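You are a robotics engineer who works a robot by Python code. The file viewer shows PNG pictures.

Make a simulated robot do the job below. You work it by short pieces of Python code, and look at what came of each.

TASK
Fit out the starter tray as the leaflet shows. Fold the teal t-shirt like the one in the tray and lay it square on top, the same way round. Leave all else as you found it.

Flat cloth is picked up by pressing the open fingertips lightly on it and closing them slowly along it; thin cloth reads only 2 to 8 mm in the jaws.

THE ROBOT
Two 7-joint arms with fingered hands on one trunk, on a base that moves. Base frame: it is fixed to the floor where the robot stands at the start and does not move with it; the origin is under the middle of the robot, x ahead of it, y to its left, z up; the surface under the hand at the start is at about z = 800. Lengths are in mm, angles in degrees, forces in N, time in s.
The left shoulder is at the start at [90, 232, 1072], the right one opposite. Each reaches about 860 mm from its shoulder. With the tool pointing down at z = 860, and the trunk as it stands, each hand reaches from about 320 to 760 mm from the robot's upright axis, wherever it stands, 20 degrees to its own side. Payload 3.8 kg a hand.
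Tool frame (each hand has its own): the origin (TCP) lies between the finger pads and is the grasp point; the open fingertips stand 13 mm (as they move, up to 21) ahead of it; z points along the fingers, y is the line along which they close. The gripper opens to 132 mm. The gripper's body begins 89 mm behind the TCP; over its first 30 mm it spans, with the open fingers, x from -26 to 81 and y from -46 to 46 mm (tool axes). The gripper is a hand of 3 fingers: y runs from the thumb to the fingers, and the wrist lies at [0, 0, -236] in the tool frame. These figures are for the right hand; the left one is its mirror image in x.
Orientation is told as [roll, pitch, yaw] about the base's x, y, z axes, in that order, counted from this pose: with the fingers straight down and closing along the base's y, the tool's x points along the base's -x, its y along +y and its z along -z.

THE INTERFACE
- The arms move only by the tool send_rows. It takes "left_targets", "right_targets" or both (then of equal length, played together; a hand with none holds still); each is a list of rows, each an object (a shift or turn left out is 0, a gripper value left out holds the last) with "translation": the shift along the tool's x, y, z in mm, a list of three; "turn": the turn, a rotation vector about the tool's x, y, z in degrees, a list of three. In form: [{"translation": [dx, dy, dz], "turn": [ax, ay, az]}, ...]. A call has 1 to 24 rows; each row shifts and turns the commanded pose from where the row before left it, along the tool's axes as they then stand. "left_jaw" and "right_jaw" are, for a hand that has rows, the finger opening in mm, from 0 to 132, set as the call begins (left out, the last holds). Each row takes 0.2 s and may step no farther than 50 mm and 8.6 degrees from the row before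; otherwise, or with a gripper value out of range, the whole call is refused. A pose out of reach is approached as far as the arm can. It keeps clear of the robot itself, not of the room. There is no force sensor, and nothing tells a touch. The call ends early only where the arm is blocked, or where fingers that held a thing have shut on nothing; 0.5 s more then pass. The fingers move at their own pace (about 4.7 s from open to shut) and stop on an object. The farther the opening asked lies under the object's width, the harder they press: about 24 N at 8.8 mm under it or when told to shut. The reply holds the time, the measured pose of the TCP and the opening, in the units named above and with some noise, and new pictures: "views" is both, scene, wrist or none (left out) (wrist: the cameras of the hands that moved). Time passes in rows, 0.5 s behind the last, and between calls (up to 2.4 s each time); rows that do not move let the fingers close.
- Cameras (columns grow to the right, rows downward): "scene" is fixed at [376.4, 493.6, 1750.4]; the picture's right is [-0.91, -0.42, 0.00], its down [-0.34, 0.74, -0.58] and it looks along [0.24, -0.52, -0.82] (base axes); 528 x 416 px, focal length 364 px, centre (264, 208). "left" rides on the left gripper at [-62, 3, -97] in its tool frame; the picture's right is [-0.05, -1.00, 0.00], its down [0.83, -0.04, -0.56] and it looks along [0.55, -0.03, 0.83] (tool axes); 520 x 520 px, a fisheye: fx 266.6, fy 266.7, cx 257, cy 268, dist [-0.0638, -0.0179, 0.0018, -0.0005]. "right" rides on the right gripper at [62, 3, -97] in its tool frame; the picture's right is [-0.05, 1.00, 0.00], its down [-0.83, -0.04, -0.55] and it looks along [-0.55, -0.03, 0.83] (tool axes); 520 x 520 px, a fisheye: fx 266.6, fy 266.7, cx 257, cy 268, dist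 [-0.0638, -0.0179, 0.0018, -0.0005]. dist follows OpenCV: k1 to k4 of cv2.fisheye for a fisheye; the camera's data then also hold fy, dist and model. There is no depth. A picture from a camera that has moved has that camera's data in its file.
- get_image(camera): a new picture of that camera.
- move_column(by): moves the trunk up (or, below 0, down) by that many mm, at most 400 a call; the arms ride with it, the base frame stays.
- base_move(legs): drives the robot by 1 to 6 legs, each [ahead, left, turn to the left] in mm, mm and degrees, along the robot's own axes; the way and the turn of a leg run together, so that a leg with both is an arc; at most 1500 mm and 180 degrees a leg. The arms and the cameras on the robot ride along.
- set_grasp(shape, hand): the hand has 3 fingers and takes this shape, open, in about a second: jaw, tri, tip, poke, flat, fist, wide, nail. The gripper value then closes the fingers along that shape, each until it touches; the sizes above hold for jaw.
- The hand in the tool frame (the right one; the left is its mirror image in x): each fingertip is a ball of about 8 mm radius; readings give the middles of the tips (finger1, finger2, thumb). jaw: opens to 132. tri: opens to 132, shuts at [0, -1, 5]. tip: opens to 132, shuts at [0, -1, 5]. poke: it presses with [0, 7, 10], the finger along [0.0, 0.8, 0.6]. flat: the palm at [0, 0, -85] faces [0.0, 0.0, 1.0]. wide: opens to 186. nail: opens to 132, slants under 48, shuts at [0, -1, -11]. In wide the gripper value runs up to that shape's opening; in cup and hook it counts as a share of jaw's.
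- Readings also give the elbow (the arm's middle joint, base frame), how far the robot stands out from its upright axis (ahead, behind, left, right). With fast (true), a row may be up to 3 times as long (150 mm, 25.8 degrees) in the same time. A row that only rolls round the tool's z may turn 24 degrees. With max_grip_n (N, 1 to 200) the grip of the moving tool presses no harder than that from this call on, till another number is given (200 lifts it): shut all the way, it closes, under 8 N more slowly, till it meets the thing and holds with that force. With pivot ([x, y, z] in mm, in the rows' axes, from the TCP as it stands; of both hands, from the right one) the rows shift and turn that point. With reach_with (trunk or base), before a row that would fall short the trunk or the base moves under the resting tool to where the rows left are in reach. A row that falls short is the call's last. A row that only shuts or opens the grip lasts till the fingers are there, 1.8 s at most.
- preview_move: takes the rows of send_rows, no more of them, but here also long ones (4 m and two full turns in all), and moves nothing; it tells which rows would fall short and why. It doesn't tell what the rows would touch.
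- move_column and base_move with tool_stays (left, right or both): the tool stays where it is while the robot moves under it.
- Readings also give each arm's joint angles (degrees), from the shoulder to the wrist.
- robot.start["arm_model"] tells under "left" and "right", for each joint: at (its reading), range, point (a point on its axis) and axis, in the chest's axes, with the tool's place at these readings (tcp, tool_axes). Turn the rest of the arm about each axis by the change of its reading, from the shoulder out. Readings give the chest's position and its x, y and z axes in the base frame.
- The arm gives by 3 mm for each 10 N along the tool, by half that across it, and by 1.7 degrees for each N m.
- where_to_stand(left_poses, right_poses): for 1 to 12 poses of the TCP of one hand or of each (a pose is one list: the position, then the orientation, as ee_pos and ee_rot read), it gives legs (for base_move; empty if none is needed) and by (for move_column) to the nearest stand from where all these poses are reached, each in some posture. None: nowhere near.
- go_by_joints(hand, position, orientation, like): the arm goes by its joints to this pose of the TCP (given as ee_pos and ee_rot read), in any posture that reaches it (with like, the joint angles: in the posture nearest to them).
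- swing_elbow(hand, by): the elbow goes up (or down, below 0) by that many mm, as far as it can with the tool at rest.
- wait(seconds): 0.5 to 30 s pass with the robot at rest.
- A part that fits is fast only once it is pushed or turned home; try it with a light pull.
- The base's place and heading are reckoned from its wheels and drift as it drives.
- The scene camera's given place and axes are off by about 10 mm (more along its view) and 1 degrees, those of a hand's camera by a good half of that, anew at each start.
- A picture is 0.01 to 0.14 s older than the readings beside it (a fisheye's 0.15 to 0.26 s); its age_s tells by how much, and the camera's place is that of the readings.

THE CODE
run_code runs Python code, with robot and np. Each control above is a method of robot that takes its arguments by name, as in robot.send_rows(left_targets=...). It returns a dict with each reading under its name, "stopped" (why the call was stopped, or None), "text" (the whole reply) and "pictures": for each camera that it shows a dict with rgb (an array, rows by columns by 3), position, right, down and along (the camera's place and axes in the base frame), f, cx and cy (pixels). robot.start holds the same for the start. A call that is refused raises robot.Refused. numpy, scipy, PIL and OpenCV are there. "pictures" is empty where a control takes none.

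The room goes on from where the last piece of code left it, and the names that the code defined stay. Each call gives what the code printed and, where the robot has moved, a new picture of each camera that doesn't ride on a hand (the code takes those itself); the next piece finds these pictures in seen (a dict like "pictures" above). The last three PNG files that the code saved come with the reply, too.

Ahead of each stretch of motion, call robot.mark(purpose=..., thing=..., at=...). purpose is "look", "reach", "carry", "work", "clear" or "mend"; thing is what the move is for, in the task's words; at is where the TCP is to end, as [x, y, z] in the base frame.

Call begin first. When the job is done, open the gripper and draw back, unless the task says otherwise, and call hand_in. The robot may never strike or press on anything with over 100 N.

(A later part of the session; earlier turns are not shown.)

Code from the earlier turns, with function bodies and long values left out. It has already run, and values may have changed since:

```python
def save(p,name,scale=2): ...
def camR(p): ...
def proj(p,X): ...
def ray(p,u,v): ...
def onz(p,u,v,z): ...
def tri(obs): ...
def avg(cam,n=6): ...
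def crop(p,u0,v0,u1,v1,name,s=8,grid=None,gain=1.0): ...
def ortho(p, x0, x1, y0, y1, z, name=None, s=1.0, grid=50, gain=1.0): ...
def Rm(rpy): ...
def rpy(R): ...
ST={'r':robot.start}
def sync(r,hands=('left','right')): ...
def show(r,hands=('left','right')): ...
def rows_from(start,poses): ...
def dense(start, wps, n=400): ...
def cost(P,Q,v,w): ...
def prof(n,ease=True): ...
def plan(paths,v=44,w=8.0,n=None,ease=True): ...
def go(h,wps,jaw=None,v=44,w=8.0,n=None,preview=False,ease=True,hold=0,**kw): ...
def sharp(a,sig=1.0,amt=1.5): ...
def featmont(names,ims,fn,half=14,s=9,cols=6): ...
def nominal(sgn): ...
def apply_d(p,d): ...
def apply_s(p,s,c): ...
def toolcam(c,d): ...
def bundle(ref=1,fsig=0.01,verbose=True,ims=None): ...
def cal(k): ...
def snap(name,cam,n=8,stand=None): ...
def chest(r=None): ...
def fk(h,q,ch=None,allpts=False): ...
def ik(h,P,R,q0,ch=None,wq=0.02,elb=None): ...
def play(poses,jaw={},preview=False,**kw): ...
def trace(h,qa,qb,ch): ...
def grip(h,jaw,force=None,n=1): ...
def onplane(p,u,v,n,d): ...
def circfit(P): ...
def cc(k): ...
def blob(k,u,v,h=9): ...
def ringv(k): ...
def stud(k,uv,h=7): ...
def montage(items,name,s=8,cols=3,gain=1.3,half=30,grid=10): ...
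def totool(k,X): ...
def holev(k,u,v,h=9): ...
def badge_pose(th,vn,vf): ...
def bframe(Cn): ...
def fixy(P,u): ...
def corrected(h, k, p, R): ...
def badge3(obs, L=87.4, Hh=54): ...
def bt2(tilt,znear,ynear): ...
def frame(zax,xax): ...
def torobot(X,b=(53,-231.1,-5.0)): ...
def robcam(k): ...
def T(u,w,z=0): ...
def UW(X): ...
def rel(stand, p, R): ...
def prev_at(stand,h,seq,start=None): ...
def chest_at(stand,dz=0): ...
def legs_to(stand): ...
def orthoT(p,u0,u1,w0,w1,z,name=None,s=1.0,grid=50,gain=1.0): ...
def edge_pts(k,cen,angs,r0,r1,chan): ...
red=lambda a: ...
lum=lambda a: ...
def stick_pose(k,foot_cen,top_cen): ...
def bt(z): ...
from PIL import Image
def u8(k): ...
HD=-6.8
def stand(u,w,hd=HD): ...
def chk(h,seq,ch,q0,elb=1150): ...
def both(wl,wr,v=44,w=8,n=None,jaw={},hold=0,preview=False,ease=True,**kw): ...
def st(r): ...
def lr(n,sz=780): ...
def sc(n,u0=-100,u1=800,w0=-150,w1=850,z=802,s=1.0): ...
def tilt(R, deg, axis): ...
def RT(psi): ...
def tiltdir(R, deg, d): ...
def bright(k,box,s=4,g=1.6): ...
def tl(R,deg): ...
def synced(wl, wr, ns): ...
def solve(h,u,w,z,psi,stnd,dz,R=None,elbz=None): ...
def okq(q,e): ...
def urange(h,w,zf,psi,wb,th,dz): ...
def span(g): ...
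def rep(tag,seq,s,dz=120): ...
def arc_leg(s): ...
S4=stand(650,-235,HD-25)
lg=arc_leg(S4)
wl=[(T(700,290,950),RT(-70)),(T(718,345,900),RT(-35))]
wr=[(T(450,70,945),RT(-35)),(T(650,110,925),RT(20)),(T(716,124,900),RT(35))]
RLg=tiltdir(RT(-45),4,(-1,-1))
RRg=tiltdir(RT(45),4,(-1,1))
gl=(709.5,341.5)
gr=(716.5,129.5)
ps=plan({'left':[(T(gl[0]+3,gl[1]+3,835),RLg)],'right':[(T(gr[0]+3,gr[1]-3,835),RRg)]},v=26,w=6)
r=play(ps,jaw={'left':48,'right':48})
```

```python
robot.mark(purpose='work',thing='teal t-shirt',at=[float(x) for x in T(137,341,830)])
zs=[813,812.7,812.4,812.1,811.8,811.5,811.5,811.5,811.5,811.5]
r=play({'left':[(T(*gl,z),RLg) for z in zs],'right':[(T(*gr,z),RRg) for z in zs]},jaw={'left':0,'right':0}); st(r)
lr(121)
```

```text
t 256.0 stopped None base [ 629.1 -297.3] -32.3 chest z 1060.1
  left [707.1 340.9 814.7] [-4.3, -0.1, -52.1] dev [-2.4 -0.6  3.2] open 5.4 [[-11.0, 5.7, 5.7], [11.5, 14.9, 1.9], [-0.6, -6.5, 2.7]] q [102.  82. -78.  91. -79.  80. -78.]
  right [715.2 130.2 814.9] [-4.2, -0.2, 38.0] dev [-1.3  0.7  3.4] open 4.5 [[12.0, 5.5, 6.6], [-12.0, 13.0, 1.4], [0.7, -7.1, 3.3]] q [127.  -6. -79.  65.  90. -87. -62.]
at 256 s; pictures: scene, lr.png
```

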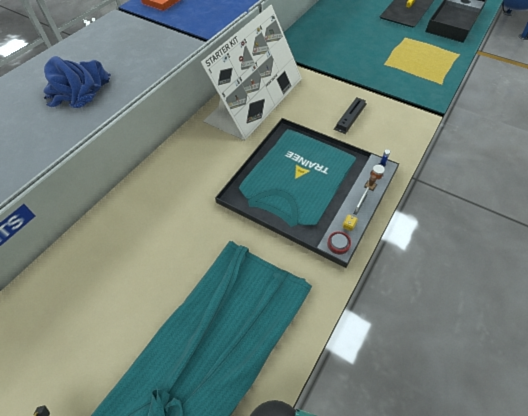

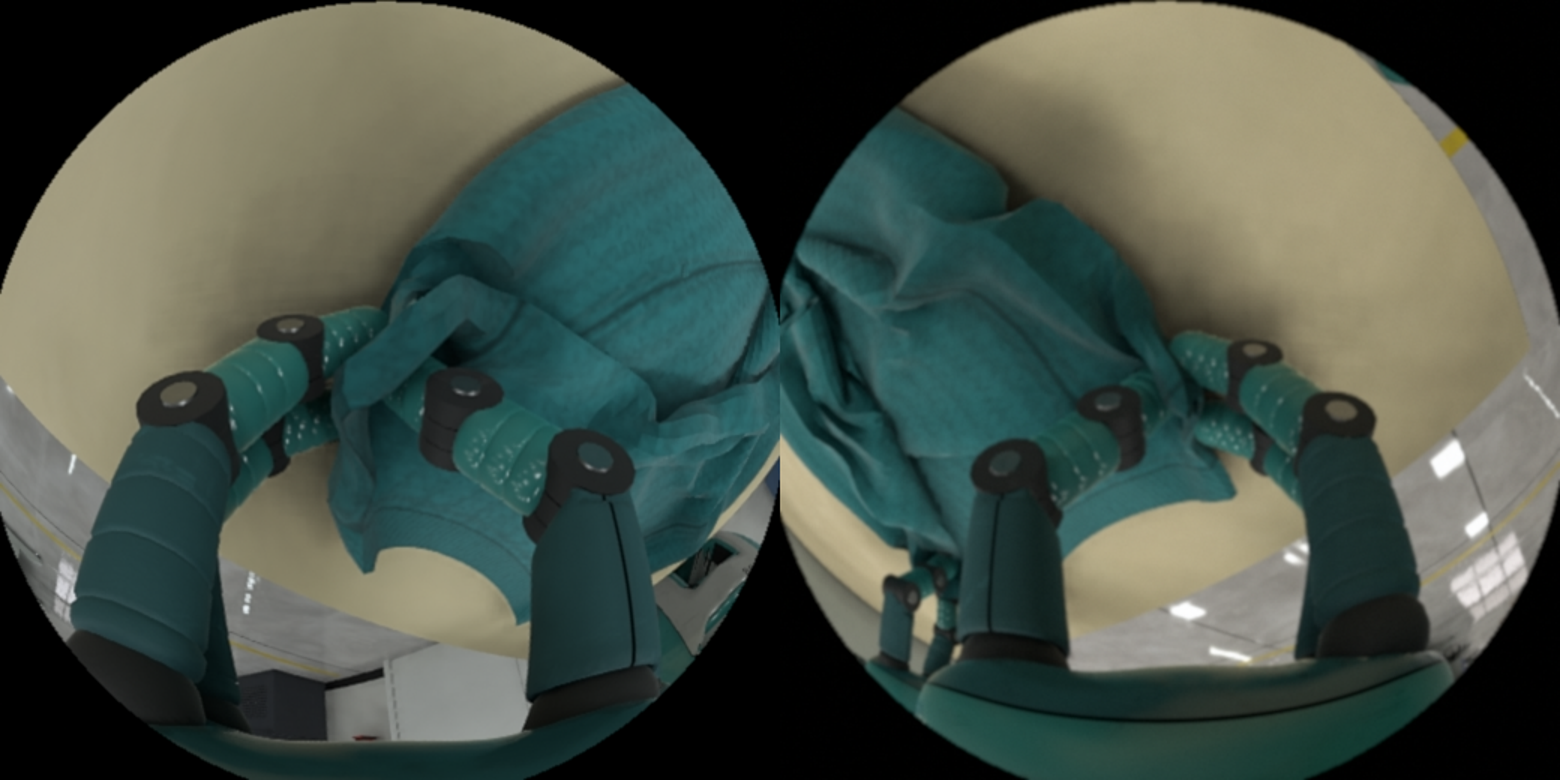

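```python
def out(R,deg): return tiltdir(R,deg,(-0.42,0.9))
wl=[(T(706,341,828),RLg),(T(690,340,857),RT(-43)),(T(648,336,925),RT(-36))]
wr=[(T(713,130,828),RRg),(T(694,128,857),RT(43)),(T(650,123,925),RT(36))]
ps=synced(wl,wr,[2,2,4])
for h in ps: ps[h].append(ps[h][-1])
play(ps,preview=True)
r=play(ps); st(r)
lr(122)
```

```text
9 rows: every row is in reach
t 258.2 stopped None base [ 629.2 -297.3] -32.3 chest z 1057.2
  left [647.9 336.3 924.7] [0.0, 0.0, -42.9] dev [-0.1  0.3 -0.3] open 1.5 [[-12.2, 6.1, 6.0], [12.1, 13.7, 2.0], [0.0, -3.6, 2.2]] q [118.  76. -77.  88. -78.  94. -61.]
  right [649.5 123.  925.2] [0.2, -0.1, 29.3] dev [-0.5 -0.   0.2] open 1.2 [[11.9, 8.2, 6.5], [-11.7, 11.2, 0.8], [-0.1, -3.1, 2.1]] q [132.  10. -69.  78.  99. -96. -54.]
at 259 s; pictures: scene, lr.png
```

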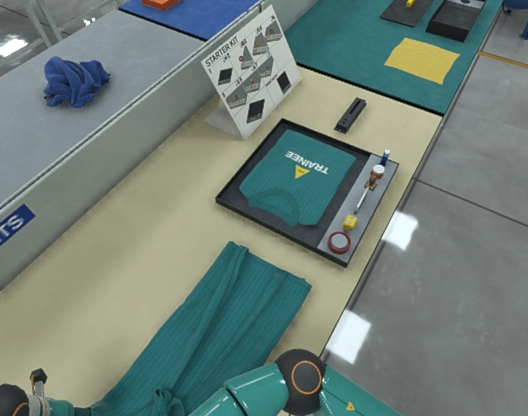

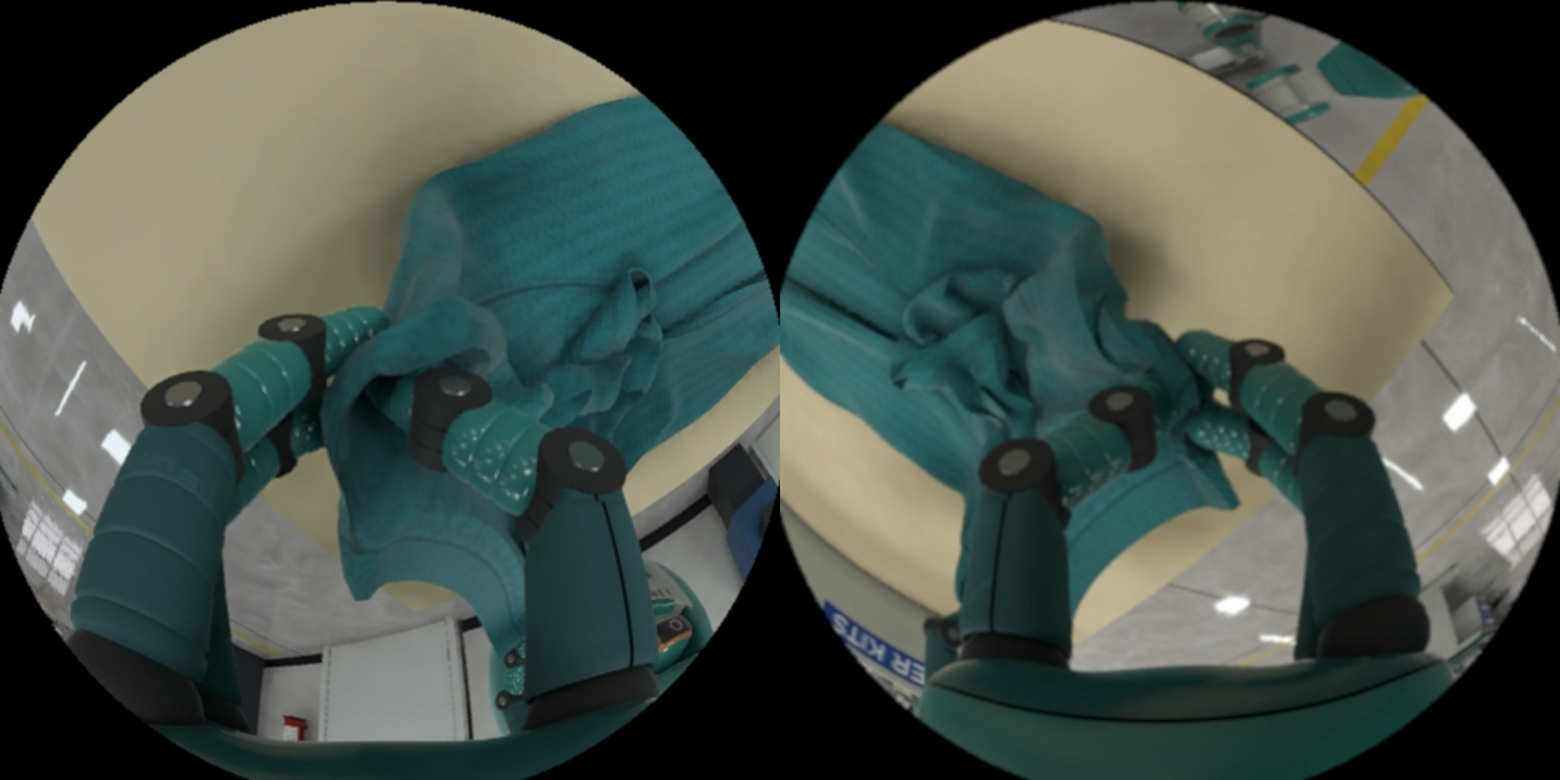

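```python
wl=[(T(603,331,982),out(RT(-27),3)),(T(555,326,1020),out(RT(-15),6))]
wr=[(T(604,118,982),out(RT(27),3)),(T(555,113,1020),out(RT(15),6))]
ps=synced(wl,wr,[3,3]); play(ps,preview=True)
r=play(ps); st(r)
snap('L123','left'); snap('R123','right')
ok=not ST['bad'] and r['left_opening']>0.2 and r['right_opening']>0.2
S5=stand(359,-267,ST['r']['robot x, y, heading'][2]); print(legs_to(S5),ok)
lr(123)
```

```text
6 rows: every row is in reach
t 260.3 stopped None base [ 629.1 -297.3] -32.3 chest z 1059.4
  left [ 554.1  326.3 1019.3] [-0.9, -5.9, -21.8] dev [-0.9  0.3 -0.7] open 0.9 [[-12.2, 6.1, 6.0], [12.4, 11.4, 3.0], [0.8, -2.7, 1.8]] q [130.  63. -75.  79. -79. 100. -34.]
  right [ 554.4  112.7 1020. ] [-3.9, -4.5, 8.3] dev [-0.6 -0.3  0. ] open 1.2 [[11.9, 8.2, 6.5], [-11.7, 11.2, 0.8], [-0.1, -3.1, 2.1]] q [139.  28. -68.  90. 106. -99. -34.]
[143.62464727881925, -230.77506599898302, 0.0] True
at 261 s; pictures: scene, lr.png
```

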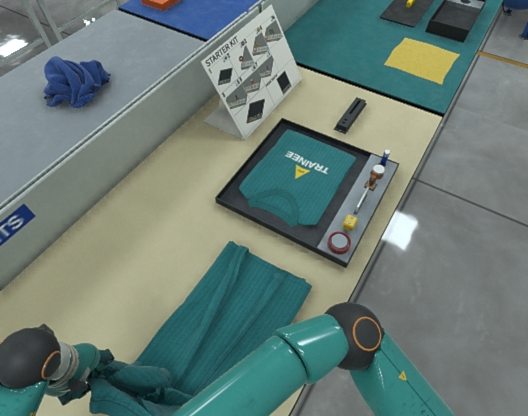

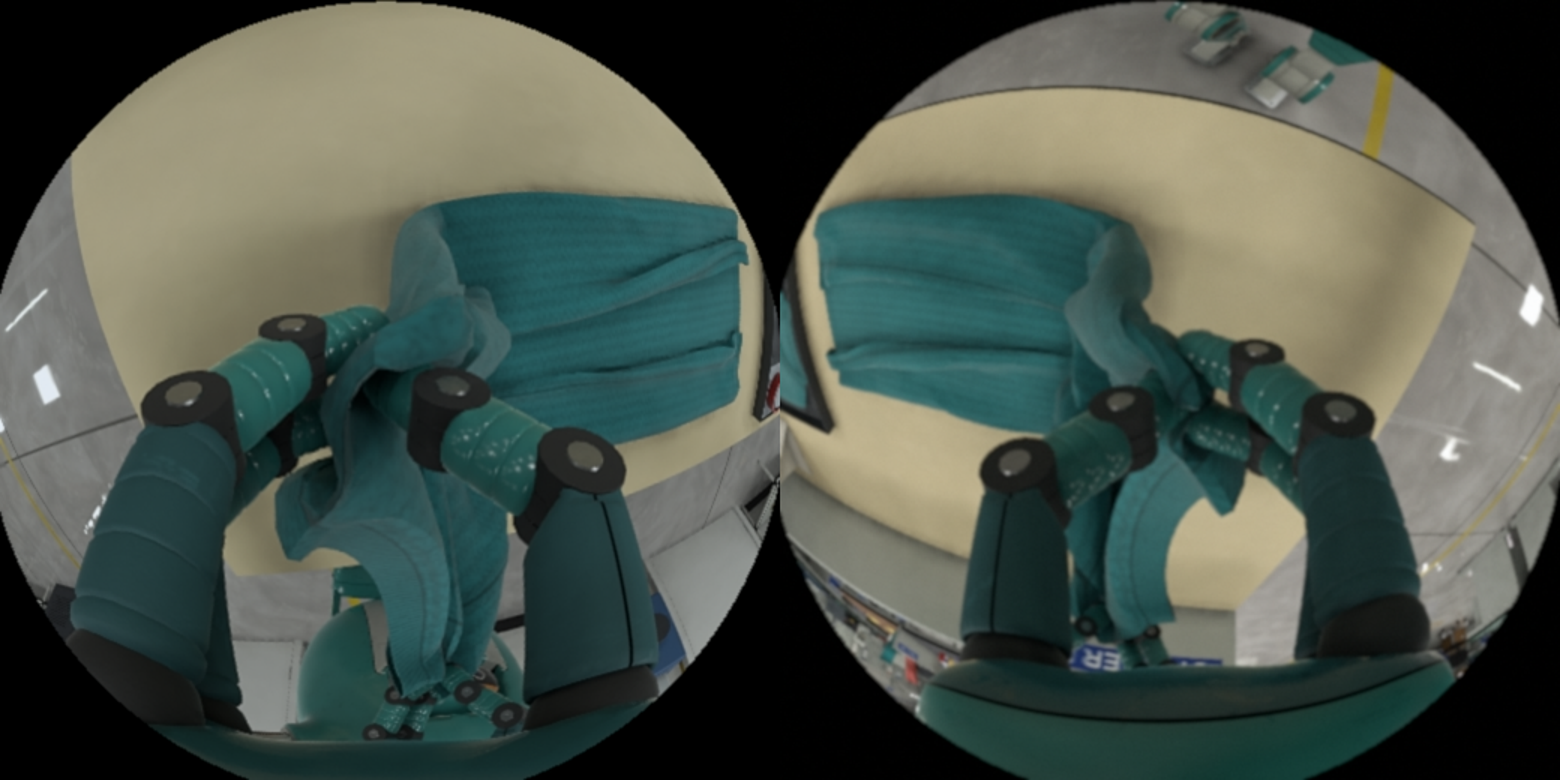

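```python
r=robot.base_move(legs=[legs_to(S5)]); ST['r']=r; sync(r); st(r)
lr(124); sc(124,u0=-100,u1=700,w0=-50,w1=550,z=806,s=1.3);
```

```text
t 264.1 stopped None base [ 363.9 -267.9] -31.9 chest z 1059.1
  left [ 285.5  356.3 1019.2] [-0.9, -5.9, -21.8] dev [0. 0. 0.] open 0.9 [[-12.2, 6.1, 6.0], [12.4, 11.4, 3.0], [0.8, -2.7, 1.8]] q [130.  63. -75.  79. -79. 100. -34.]
  right [ 285.7  143.3 1019.6] [-3.9, -4.5, 8.5] dev [0. 0. 0.] open 1.2 [[11.9, 8.2, 6.5], [-11.7, 11.2, 0.8], [-0.1, -3.1, 2.1]] q [139.  28. -68.  90. 106. -99. -34.]
at 265 s; pictures: scene, lr.png, oS.png
```

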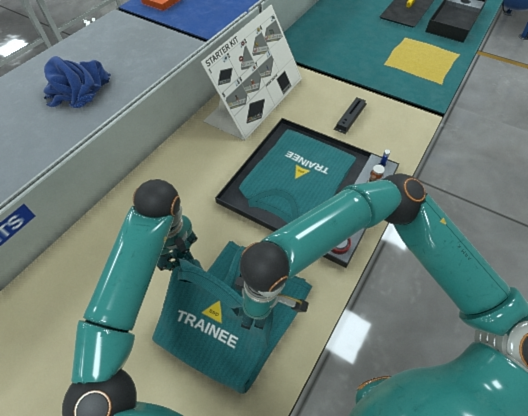

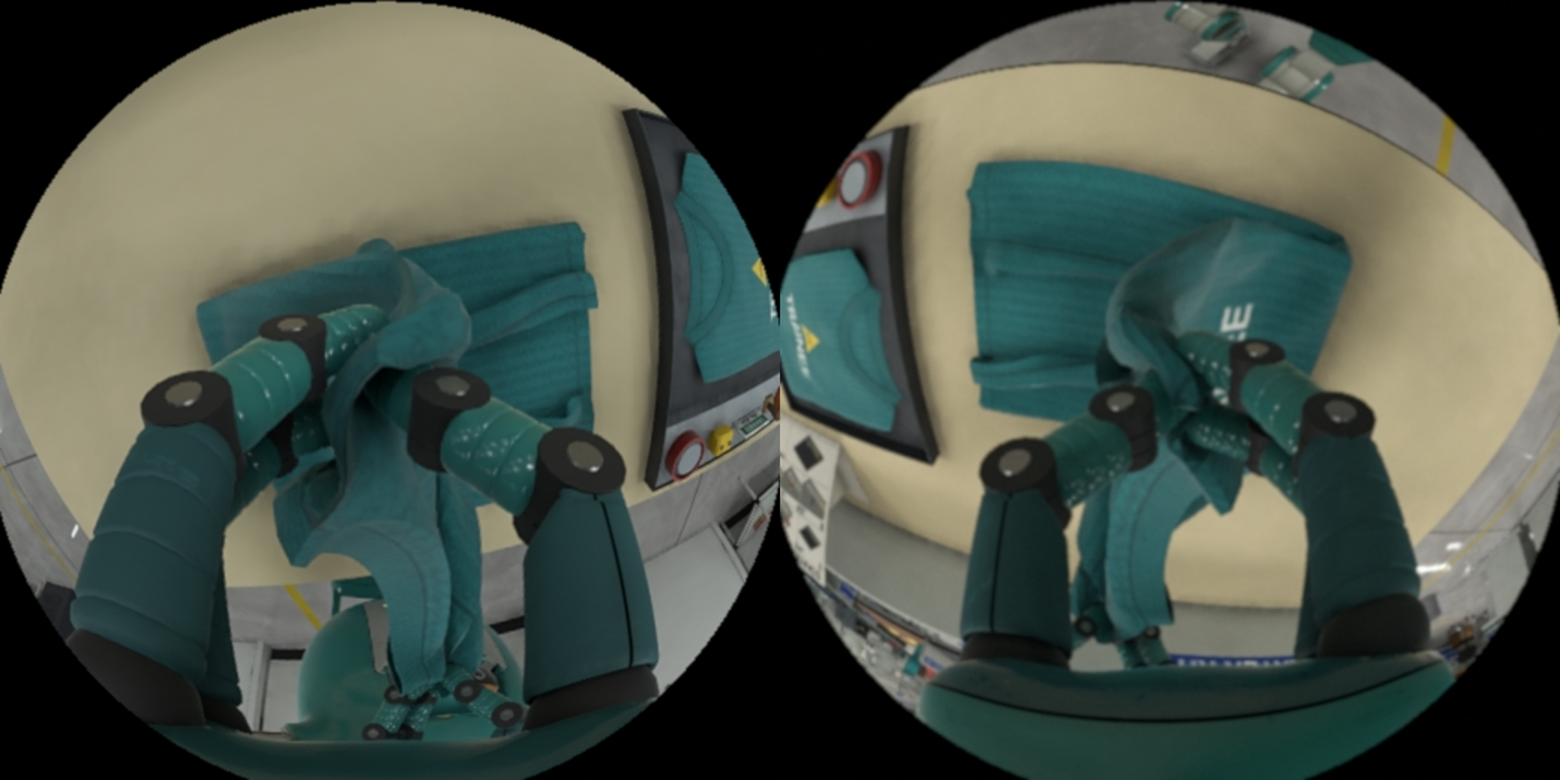

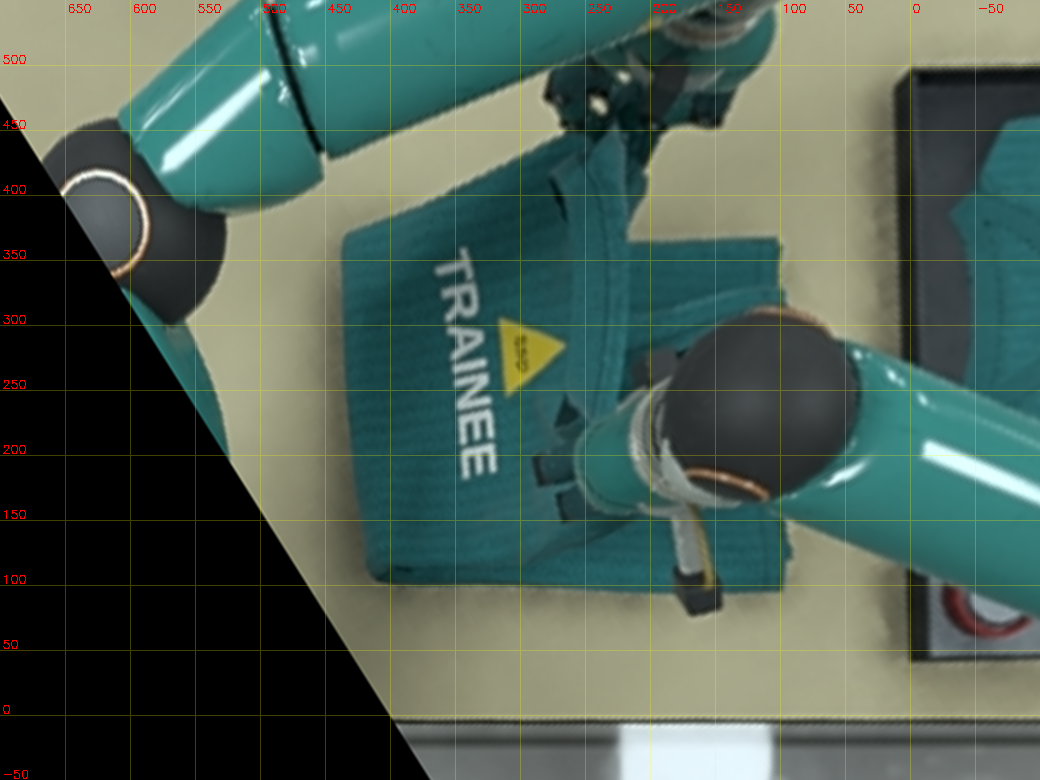

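```python
def back(R,deg): return tiltdir(R,deg,(1,0))
wl=[(T(240,350,975),back(RT(5),2)),(T(198,345,918),back(RT(27),5)),(T(170,341,865),back(RT(45),8)),(T(160,340,842),back(RT(52),9))]
wr=[(T(250,136,975),back(RT(-5),2)),(T(210,130,918),back(RT(-27),7)),(T(180,126,865),back(RT(-45),12)),(T(170,125,842),back(RT(-52),14))]
ps=synced(wl,wr,[4,4,3,2])
for h in ps: ps[h].append(ps[h][-1])
play(ps,preview=True)
r=play(ps); st(r)
lr(125); sc(125,u0=-100,u1=700,w0=-50,w1=550,z=815,s=1.3);
```

```text
14 rows: every row is in reach
t 267.8 stopped None base [ 363.7 -267.9] -31.9 chest z 1059.5
  left [160.2 340.4 842.3] [5.2, -7.1, 44.9] dev [0.2 0.4 0.3] open 0.6 [[-12.2, 6.1, 6.0], [12.4, 11.4, 3.0], [0.8, -2.7, 1.8]] q [121.  30. -86.  48. -83.  94.  31.]
  right [169.8 125.1 841.9] [8.8, 11.2, -57.9] dev [-0.2  0.1 -0.1] open 0.9 [[11.9, 8.2, 6.5], [-11.7, 11.2, 0.8], [1.0, -2.1, 1.9]] q [114.  52. -77. 109. 101. -75.  18.]
at 268 s; pictures: scene, lr.png, oS.png
```

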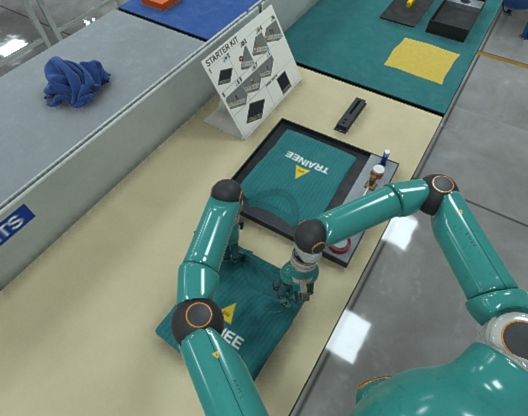

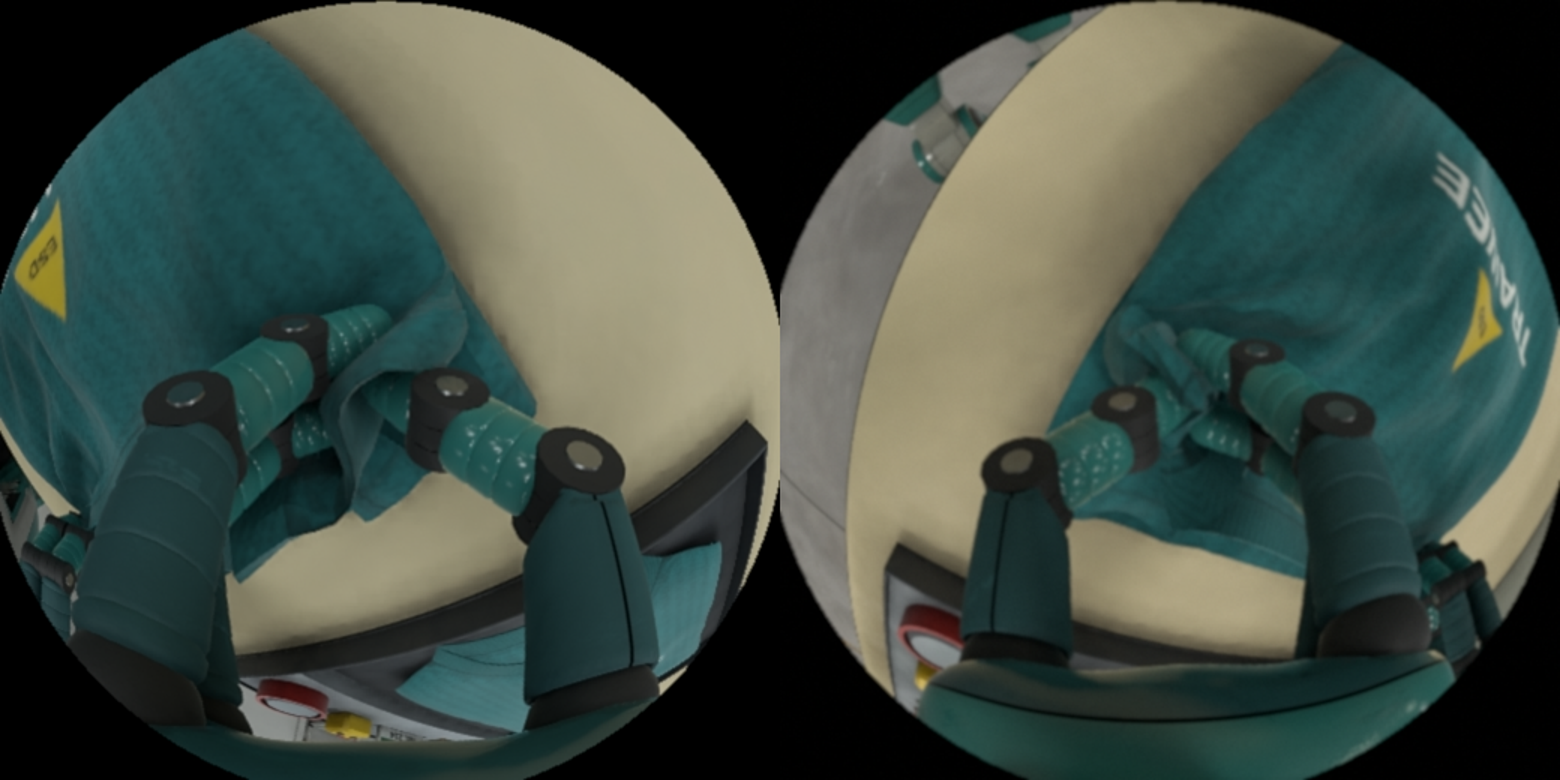

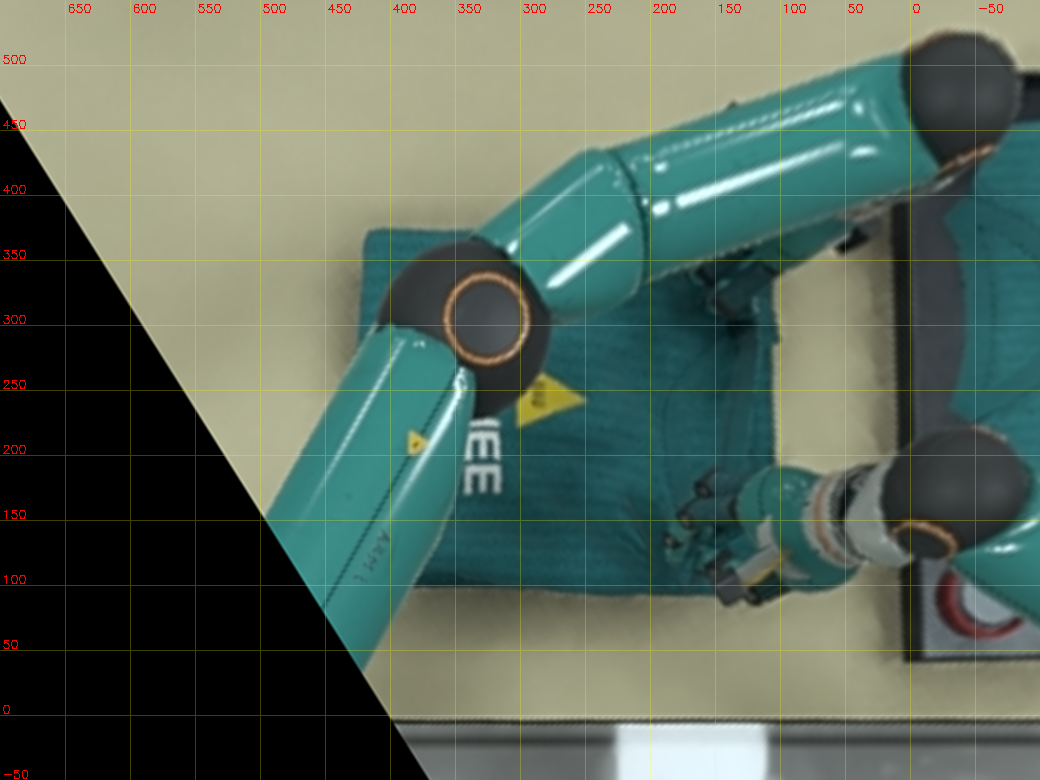

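```python
Image.fromarray(np.hstack([bright('L125',(100,170,380,420),3,2.0),bright('R125',(130,170,410,420),3,2.0)])).save('l.png')
Image.fromarray(bright('S125',(200,230,330,340),8,1.8)).save('s.png')
```

```text
at 268 s; pictures: l.png, s.png
```

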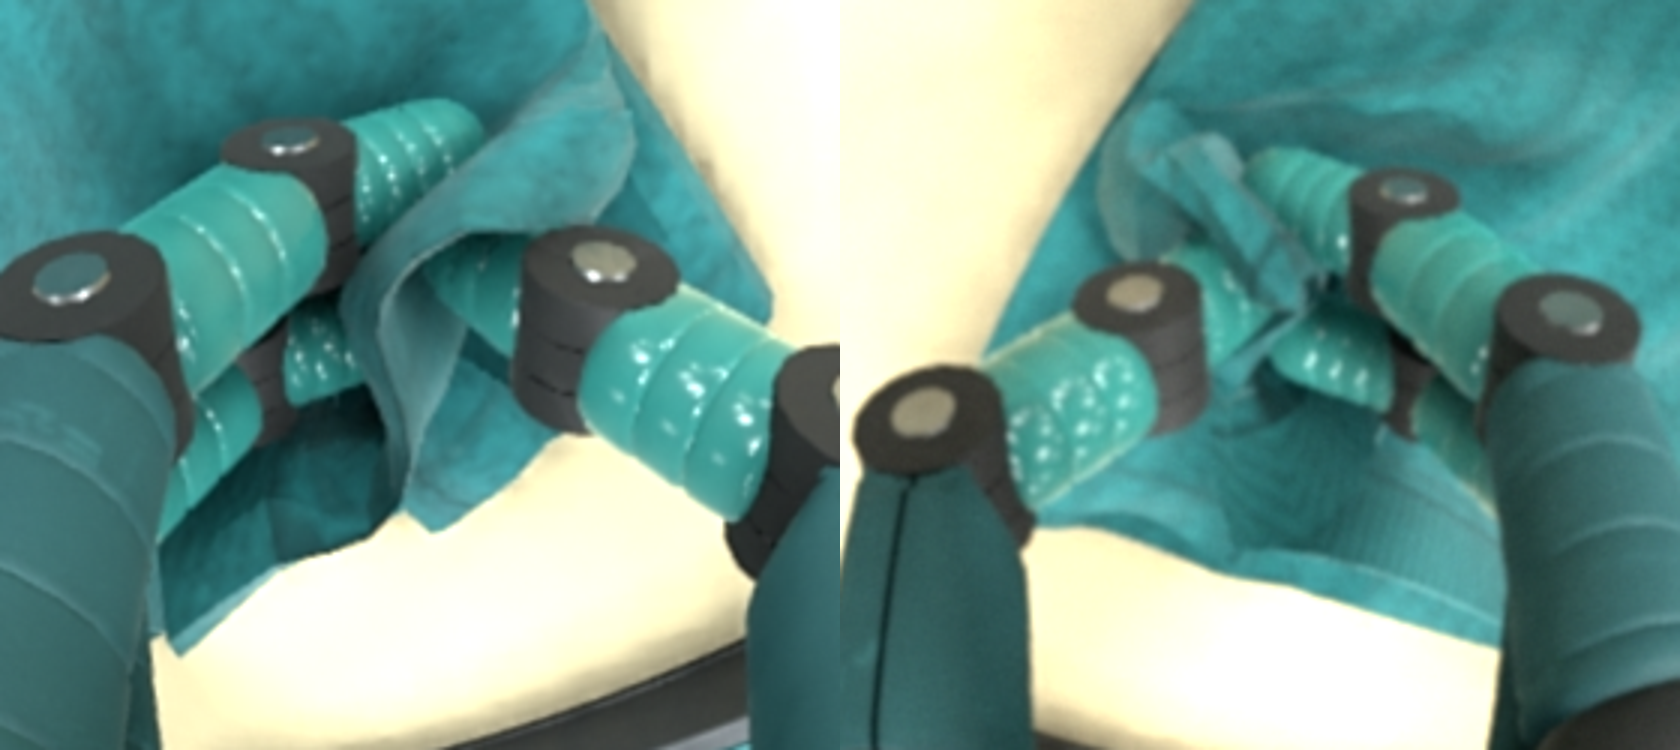

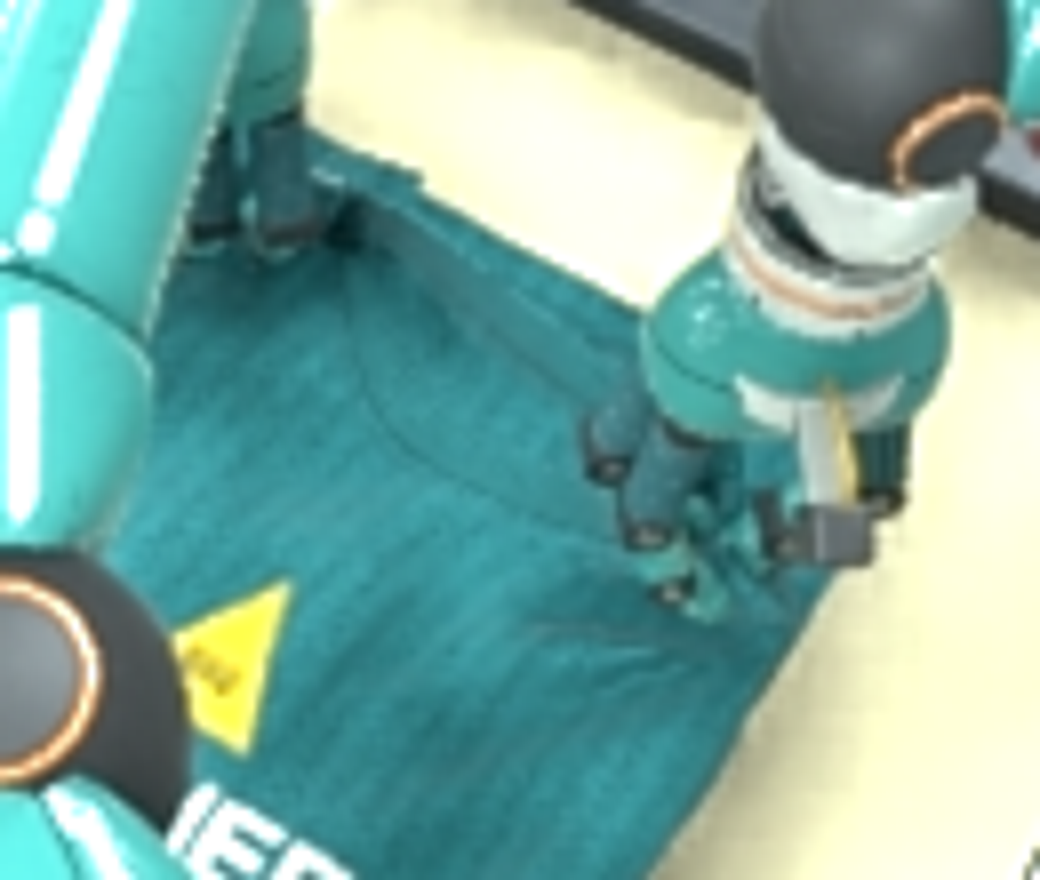

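```python
robot.mark(purpose='clear',thing='teal t-shirt',at=[float(x) for x in T(112,362,900)])
ds=[0,2,5,8,11,14,17,20,24,32,42,51,57,59]
zs=[837,834,833,833,833,833,833,833,833,833,833,834,840,856]
pl=[(T(160-0.9*d,340+0.42*d,z),back(RT(52),9-17*min(1,(i+1)/12))) for i,(d,z) in enumerate(zip(ds,zs))]
pr=[(T(170-0.92*d,125-0.36*d,z),back(RT(-52),14-14*min(1,(i+1)/12))) for i,(d,z) in enumerate(zip(ds,zs))]
pl+=[(T(112,360,885),back(RT(50),-6)),(T(120,350,915),back(RT(44),-4))]
pr+=[(T(118,108,885),RT(-55)),(T(122,114,915),RT(-62))]
pl.append(pl[-1]); pr.append(pr[-1])
play({'left':pl,'right':pr},preview=True);
```

```text
17 rows: every row is in reach
at 268 s; pictures: scene
```

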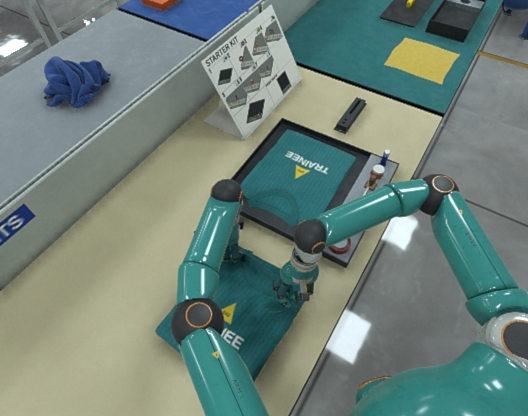

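```python
r=play({'left':pl[:9],'right':pr[:9]},jaw={'left':48,'right':48}); st(r)
lr(126)
```

```text
t 270.0 stopped None base [ 363.7 -267.9] -31.9 chest z 1059.5
  left [138.2 349.9 833.6] [-2.3, 3.2, 45.1] dev [-0.2 -0.2  0.6] open 49.2 [[-12.5, 32.5, 4.6], [12.3, 32.2, 5.2], [0.2, -34.1, 4.6]] q [118.  36. -82.  55. -82.  83.  31.]
  right [148.  116.  833.2] [2.0, 2.9, -58.6] dev [ 0.1 -0.4  0.2] open 48.3 [[11.6, 32.4, 4.7], [-12.2, 31.6, 4.5], [0.1, -33.0, 3.9]] q [117.  50. -80. 111.  96. -81.  23.]
at 270 s; pictures: scene, lr.png
```

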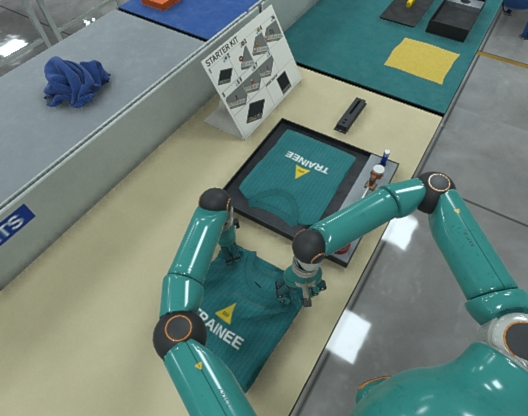

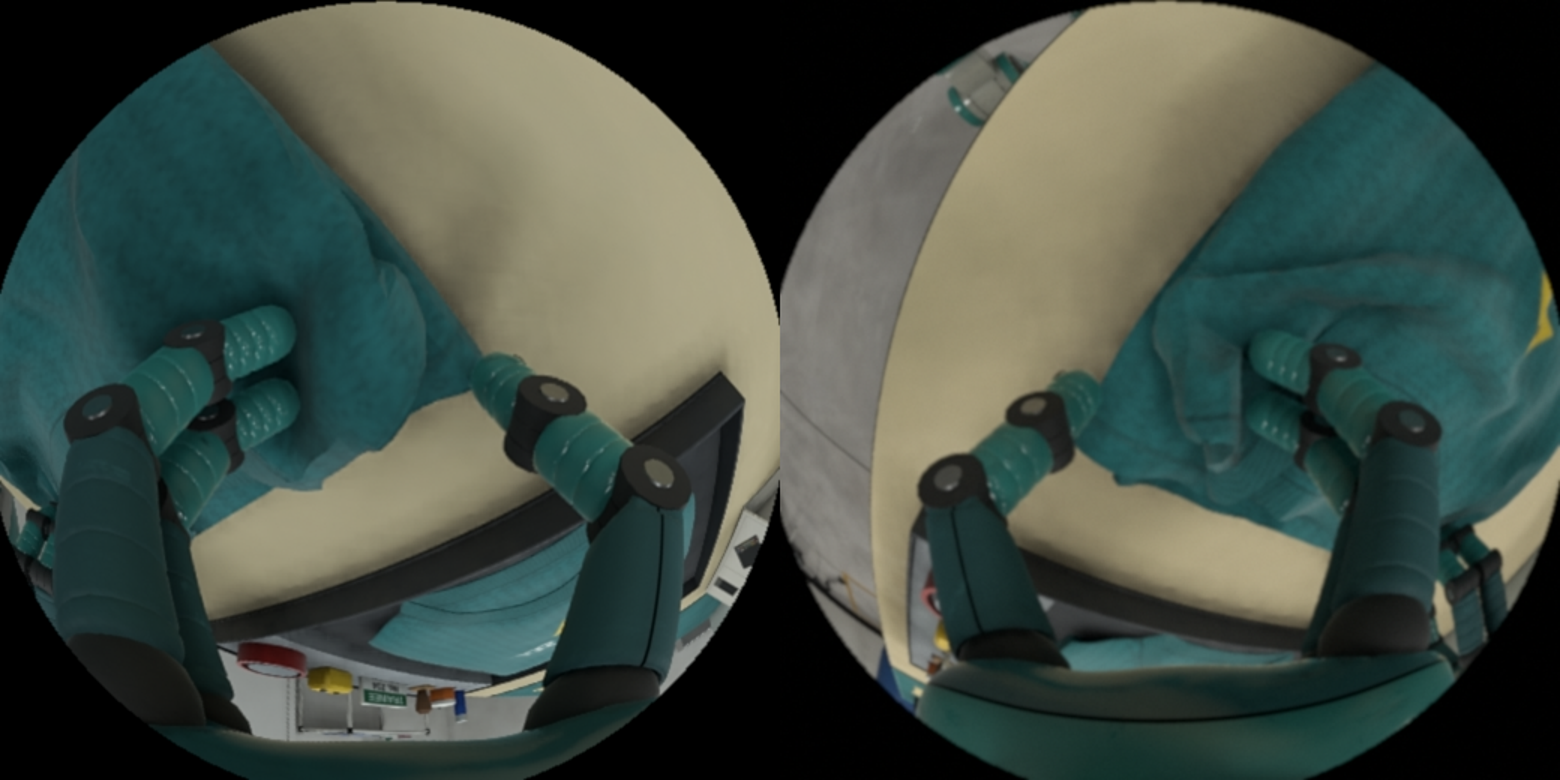

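```python
pl2=[(T(138-0.9*d,350+0.3*d,z),back(RT(52),-5)) for d,z in ((3,834),(7,835),(11,836),(14,838),(16,843),(16,857))]
pr2=[(T(170-0.92*d,125-0.36*d,z),RT(-52)) for d,z in ((30,831),(39,829),(48,828),(57,828),(63,833),(64,852))]
pl2+=[(T(124,352,885),back(RT(44),-5)),(T(126,348,915),back(RT(36),-4)),(T(128,345,935),back(RT(28),-4))]
pr2+=[(T(114,106,882),RT(-59)),(T(120,112,912),RT(-67)),(T(124,118,935),RT(-75))]
pl2.append(pl2[-1]); pr2.append(pr2[-1])
play({'left':pl2,'right':pr2},preview=True)
r=play({'left':pl2,'right':pr2}); st(r)
lr(127); sc(127,u0=-100,u1=700,w0=-50,w1=550,z=815,s=1.3)
orthoT(cc('R127'),40,480,40,420,815,'oR.png',s=2.4,gain=1.6)
```

```text
10 rows: every row is in reach
t 272.4 stopped None base [ 363.7 -267.9] -31.9 chest z 1058.4
  left [127.9 345.4 935.7] [-3.6, 1.9, 20.9] dev [-0.1  0.4  0.7] open 49.2 [[-12.5, 32.5, 4.6], [12.3, 32.2, 5.2], [0.2, -34.1, 4.6]] q [127.  35. -78.  49. -80.  93.   6.]
  right [124.4 117.9 935.1] [-0.1, 0.2, -82.1] dev [ 0.4 -0.1  0.1] open 48.3 [[11.6, 32.4, 4.7], [-12.2, 31.6, 4.5], [0.1, -33.0, 3.9]] q [128.  54. -77. 108. 107. -90.  43.]
at 272 s; pictures: scene, lr.png, oS.png, oR.png
```

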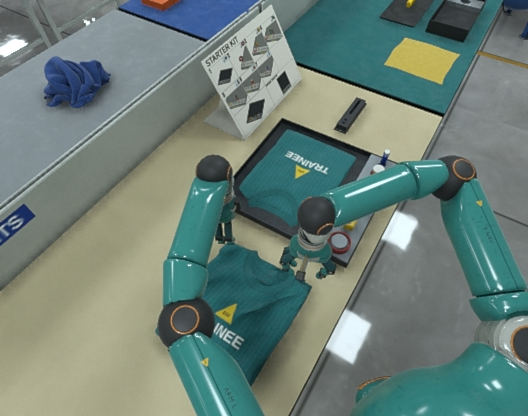

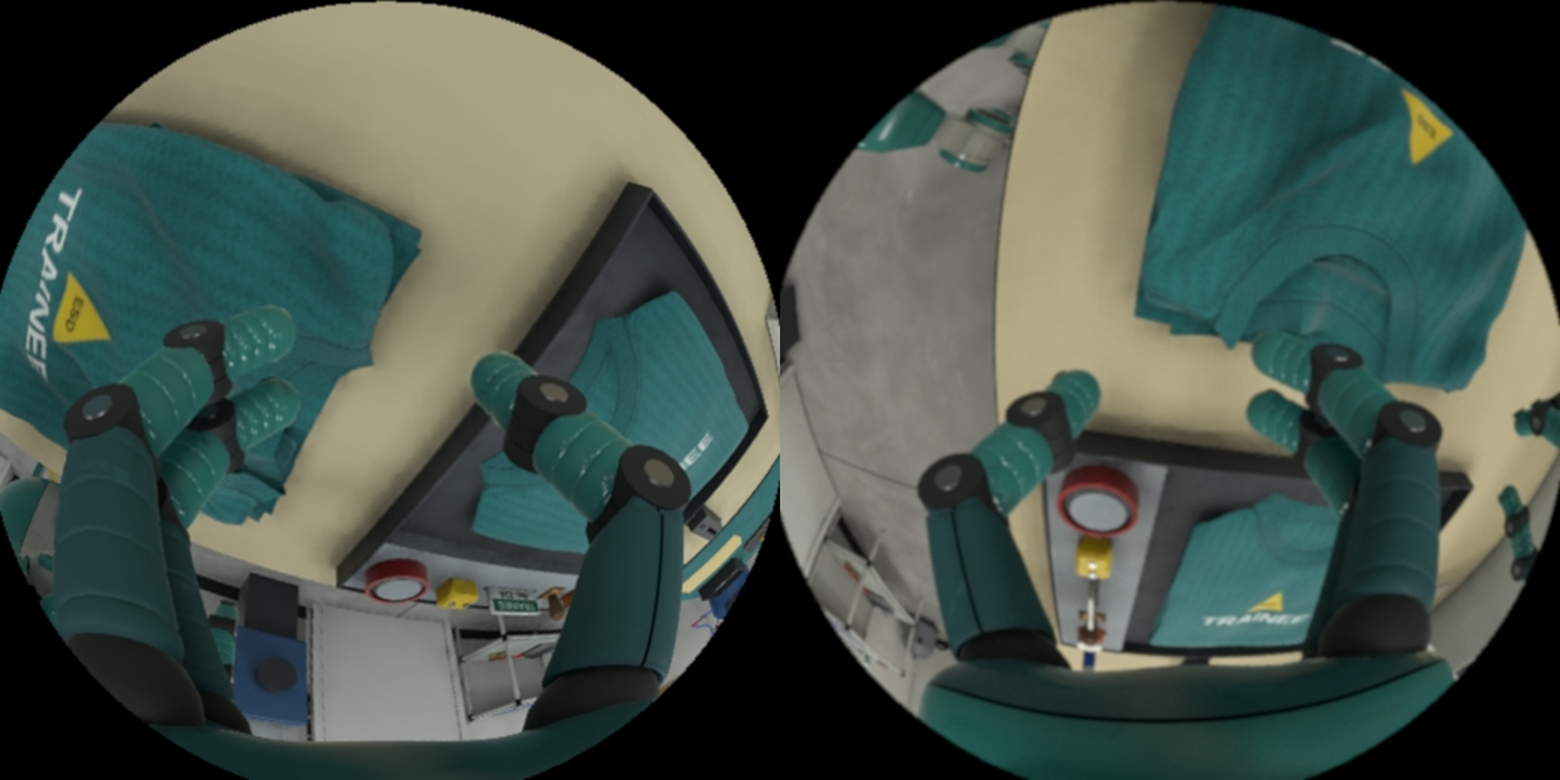

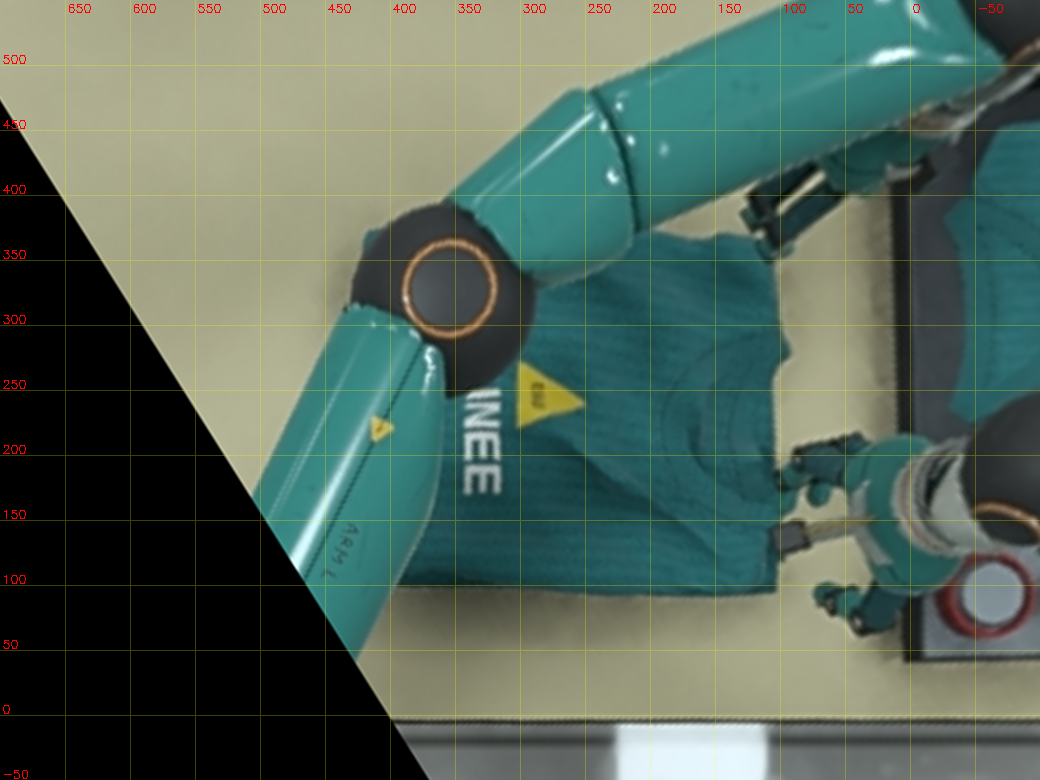

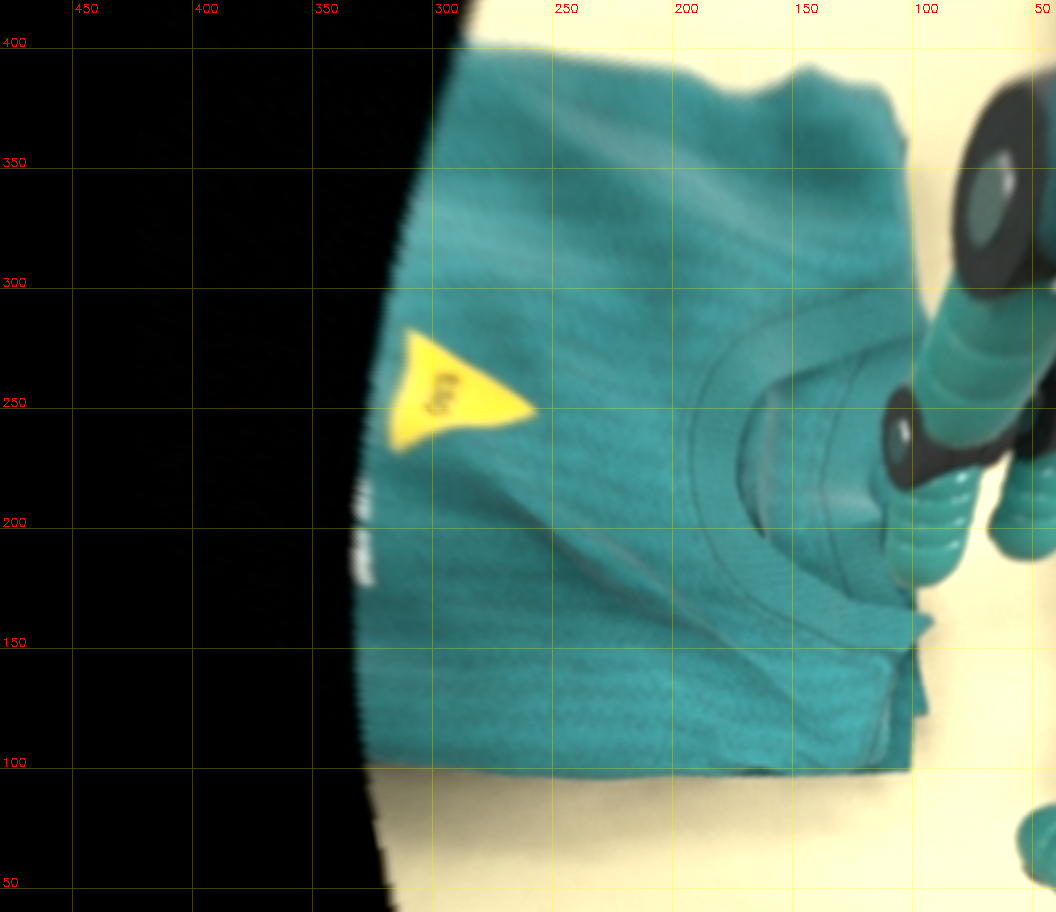

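```python
def tri2(k1,p1,k2,p2,s=1.5):
    c1,c2=cc(k1),cc(k2)
    d1=ray(c1,p1[0]/s,p1[1]/s); d2=ray(c2,p2[0]/s,p2[1]/s)
    o1,o2=np.array(c1['position']),np.array(c2['position'])
    t=np.linalg.lstsq(np.c_[d1,-d2],o2-o1,rcond=None)[0]
    a,b=o1+t[0]*d1,o2+t[1]*d2; m=(a+b)/2
    return np.round(np.r_[UW(m),m[2]],1),round(float(np.linalg.norm(a-b)),1)
print('apex',tri2('L127',(110,340),'R127',(1415-780,165)))
print('base far',tri2('L127',(70,273),'R127',(1453-780,133)))
print('base near',tri2('L127',(54,342),'R127',(1403-780,90)))
print('collar near',tri2('L127',(285,492),'R127',(1230-780,347)))
orthoT(cc('L127'),40,480,40,420,812,'oL.png',s=2.4,gain=1.6)
rep('pinch',[((125,342,818,-122),(128,122,818,-198))],stand(363.7,-267.9,-31.9),0)
for a,b in ((-125,-200),(-130,-205),(-135,-210)):
    print(a,b); both([(T(128,344,900),RT(-50)),(T(125,342,870),RT(a)),(T(125,342,815),RT(a))],[(T(126,120,900),RT(-140)),(T(128,122,870),RT(b)),(T(128,122,815),RT(b))],preview=True)
```

```text
apex (array([254. , 240.2, 832.7]), 5.4)
base far (array([302.7, 271.8, 830.7]), 3.9)
base near (array([305.6, 220.7, 837.9]), 4.6)
collar near (array([ 97. , 160.1, 820.3]), 4.5)
pinch stand [ 364. -268.] -25
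 l (125, 342, 818, -122) [133, 25, -126, 46, -42, 70, -153] e0 r (128, 122, 818, -198) [129, 50, -97, 109, 100, -71, 166] e0 !!
-125 -200
22 rows: every row is in reach
-130 -205
23 rows: every row is in reach
-135 -210
23 rows: every row is in reach
at 272 s; pictures: scene, oL.png
```

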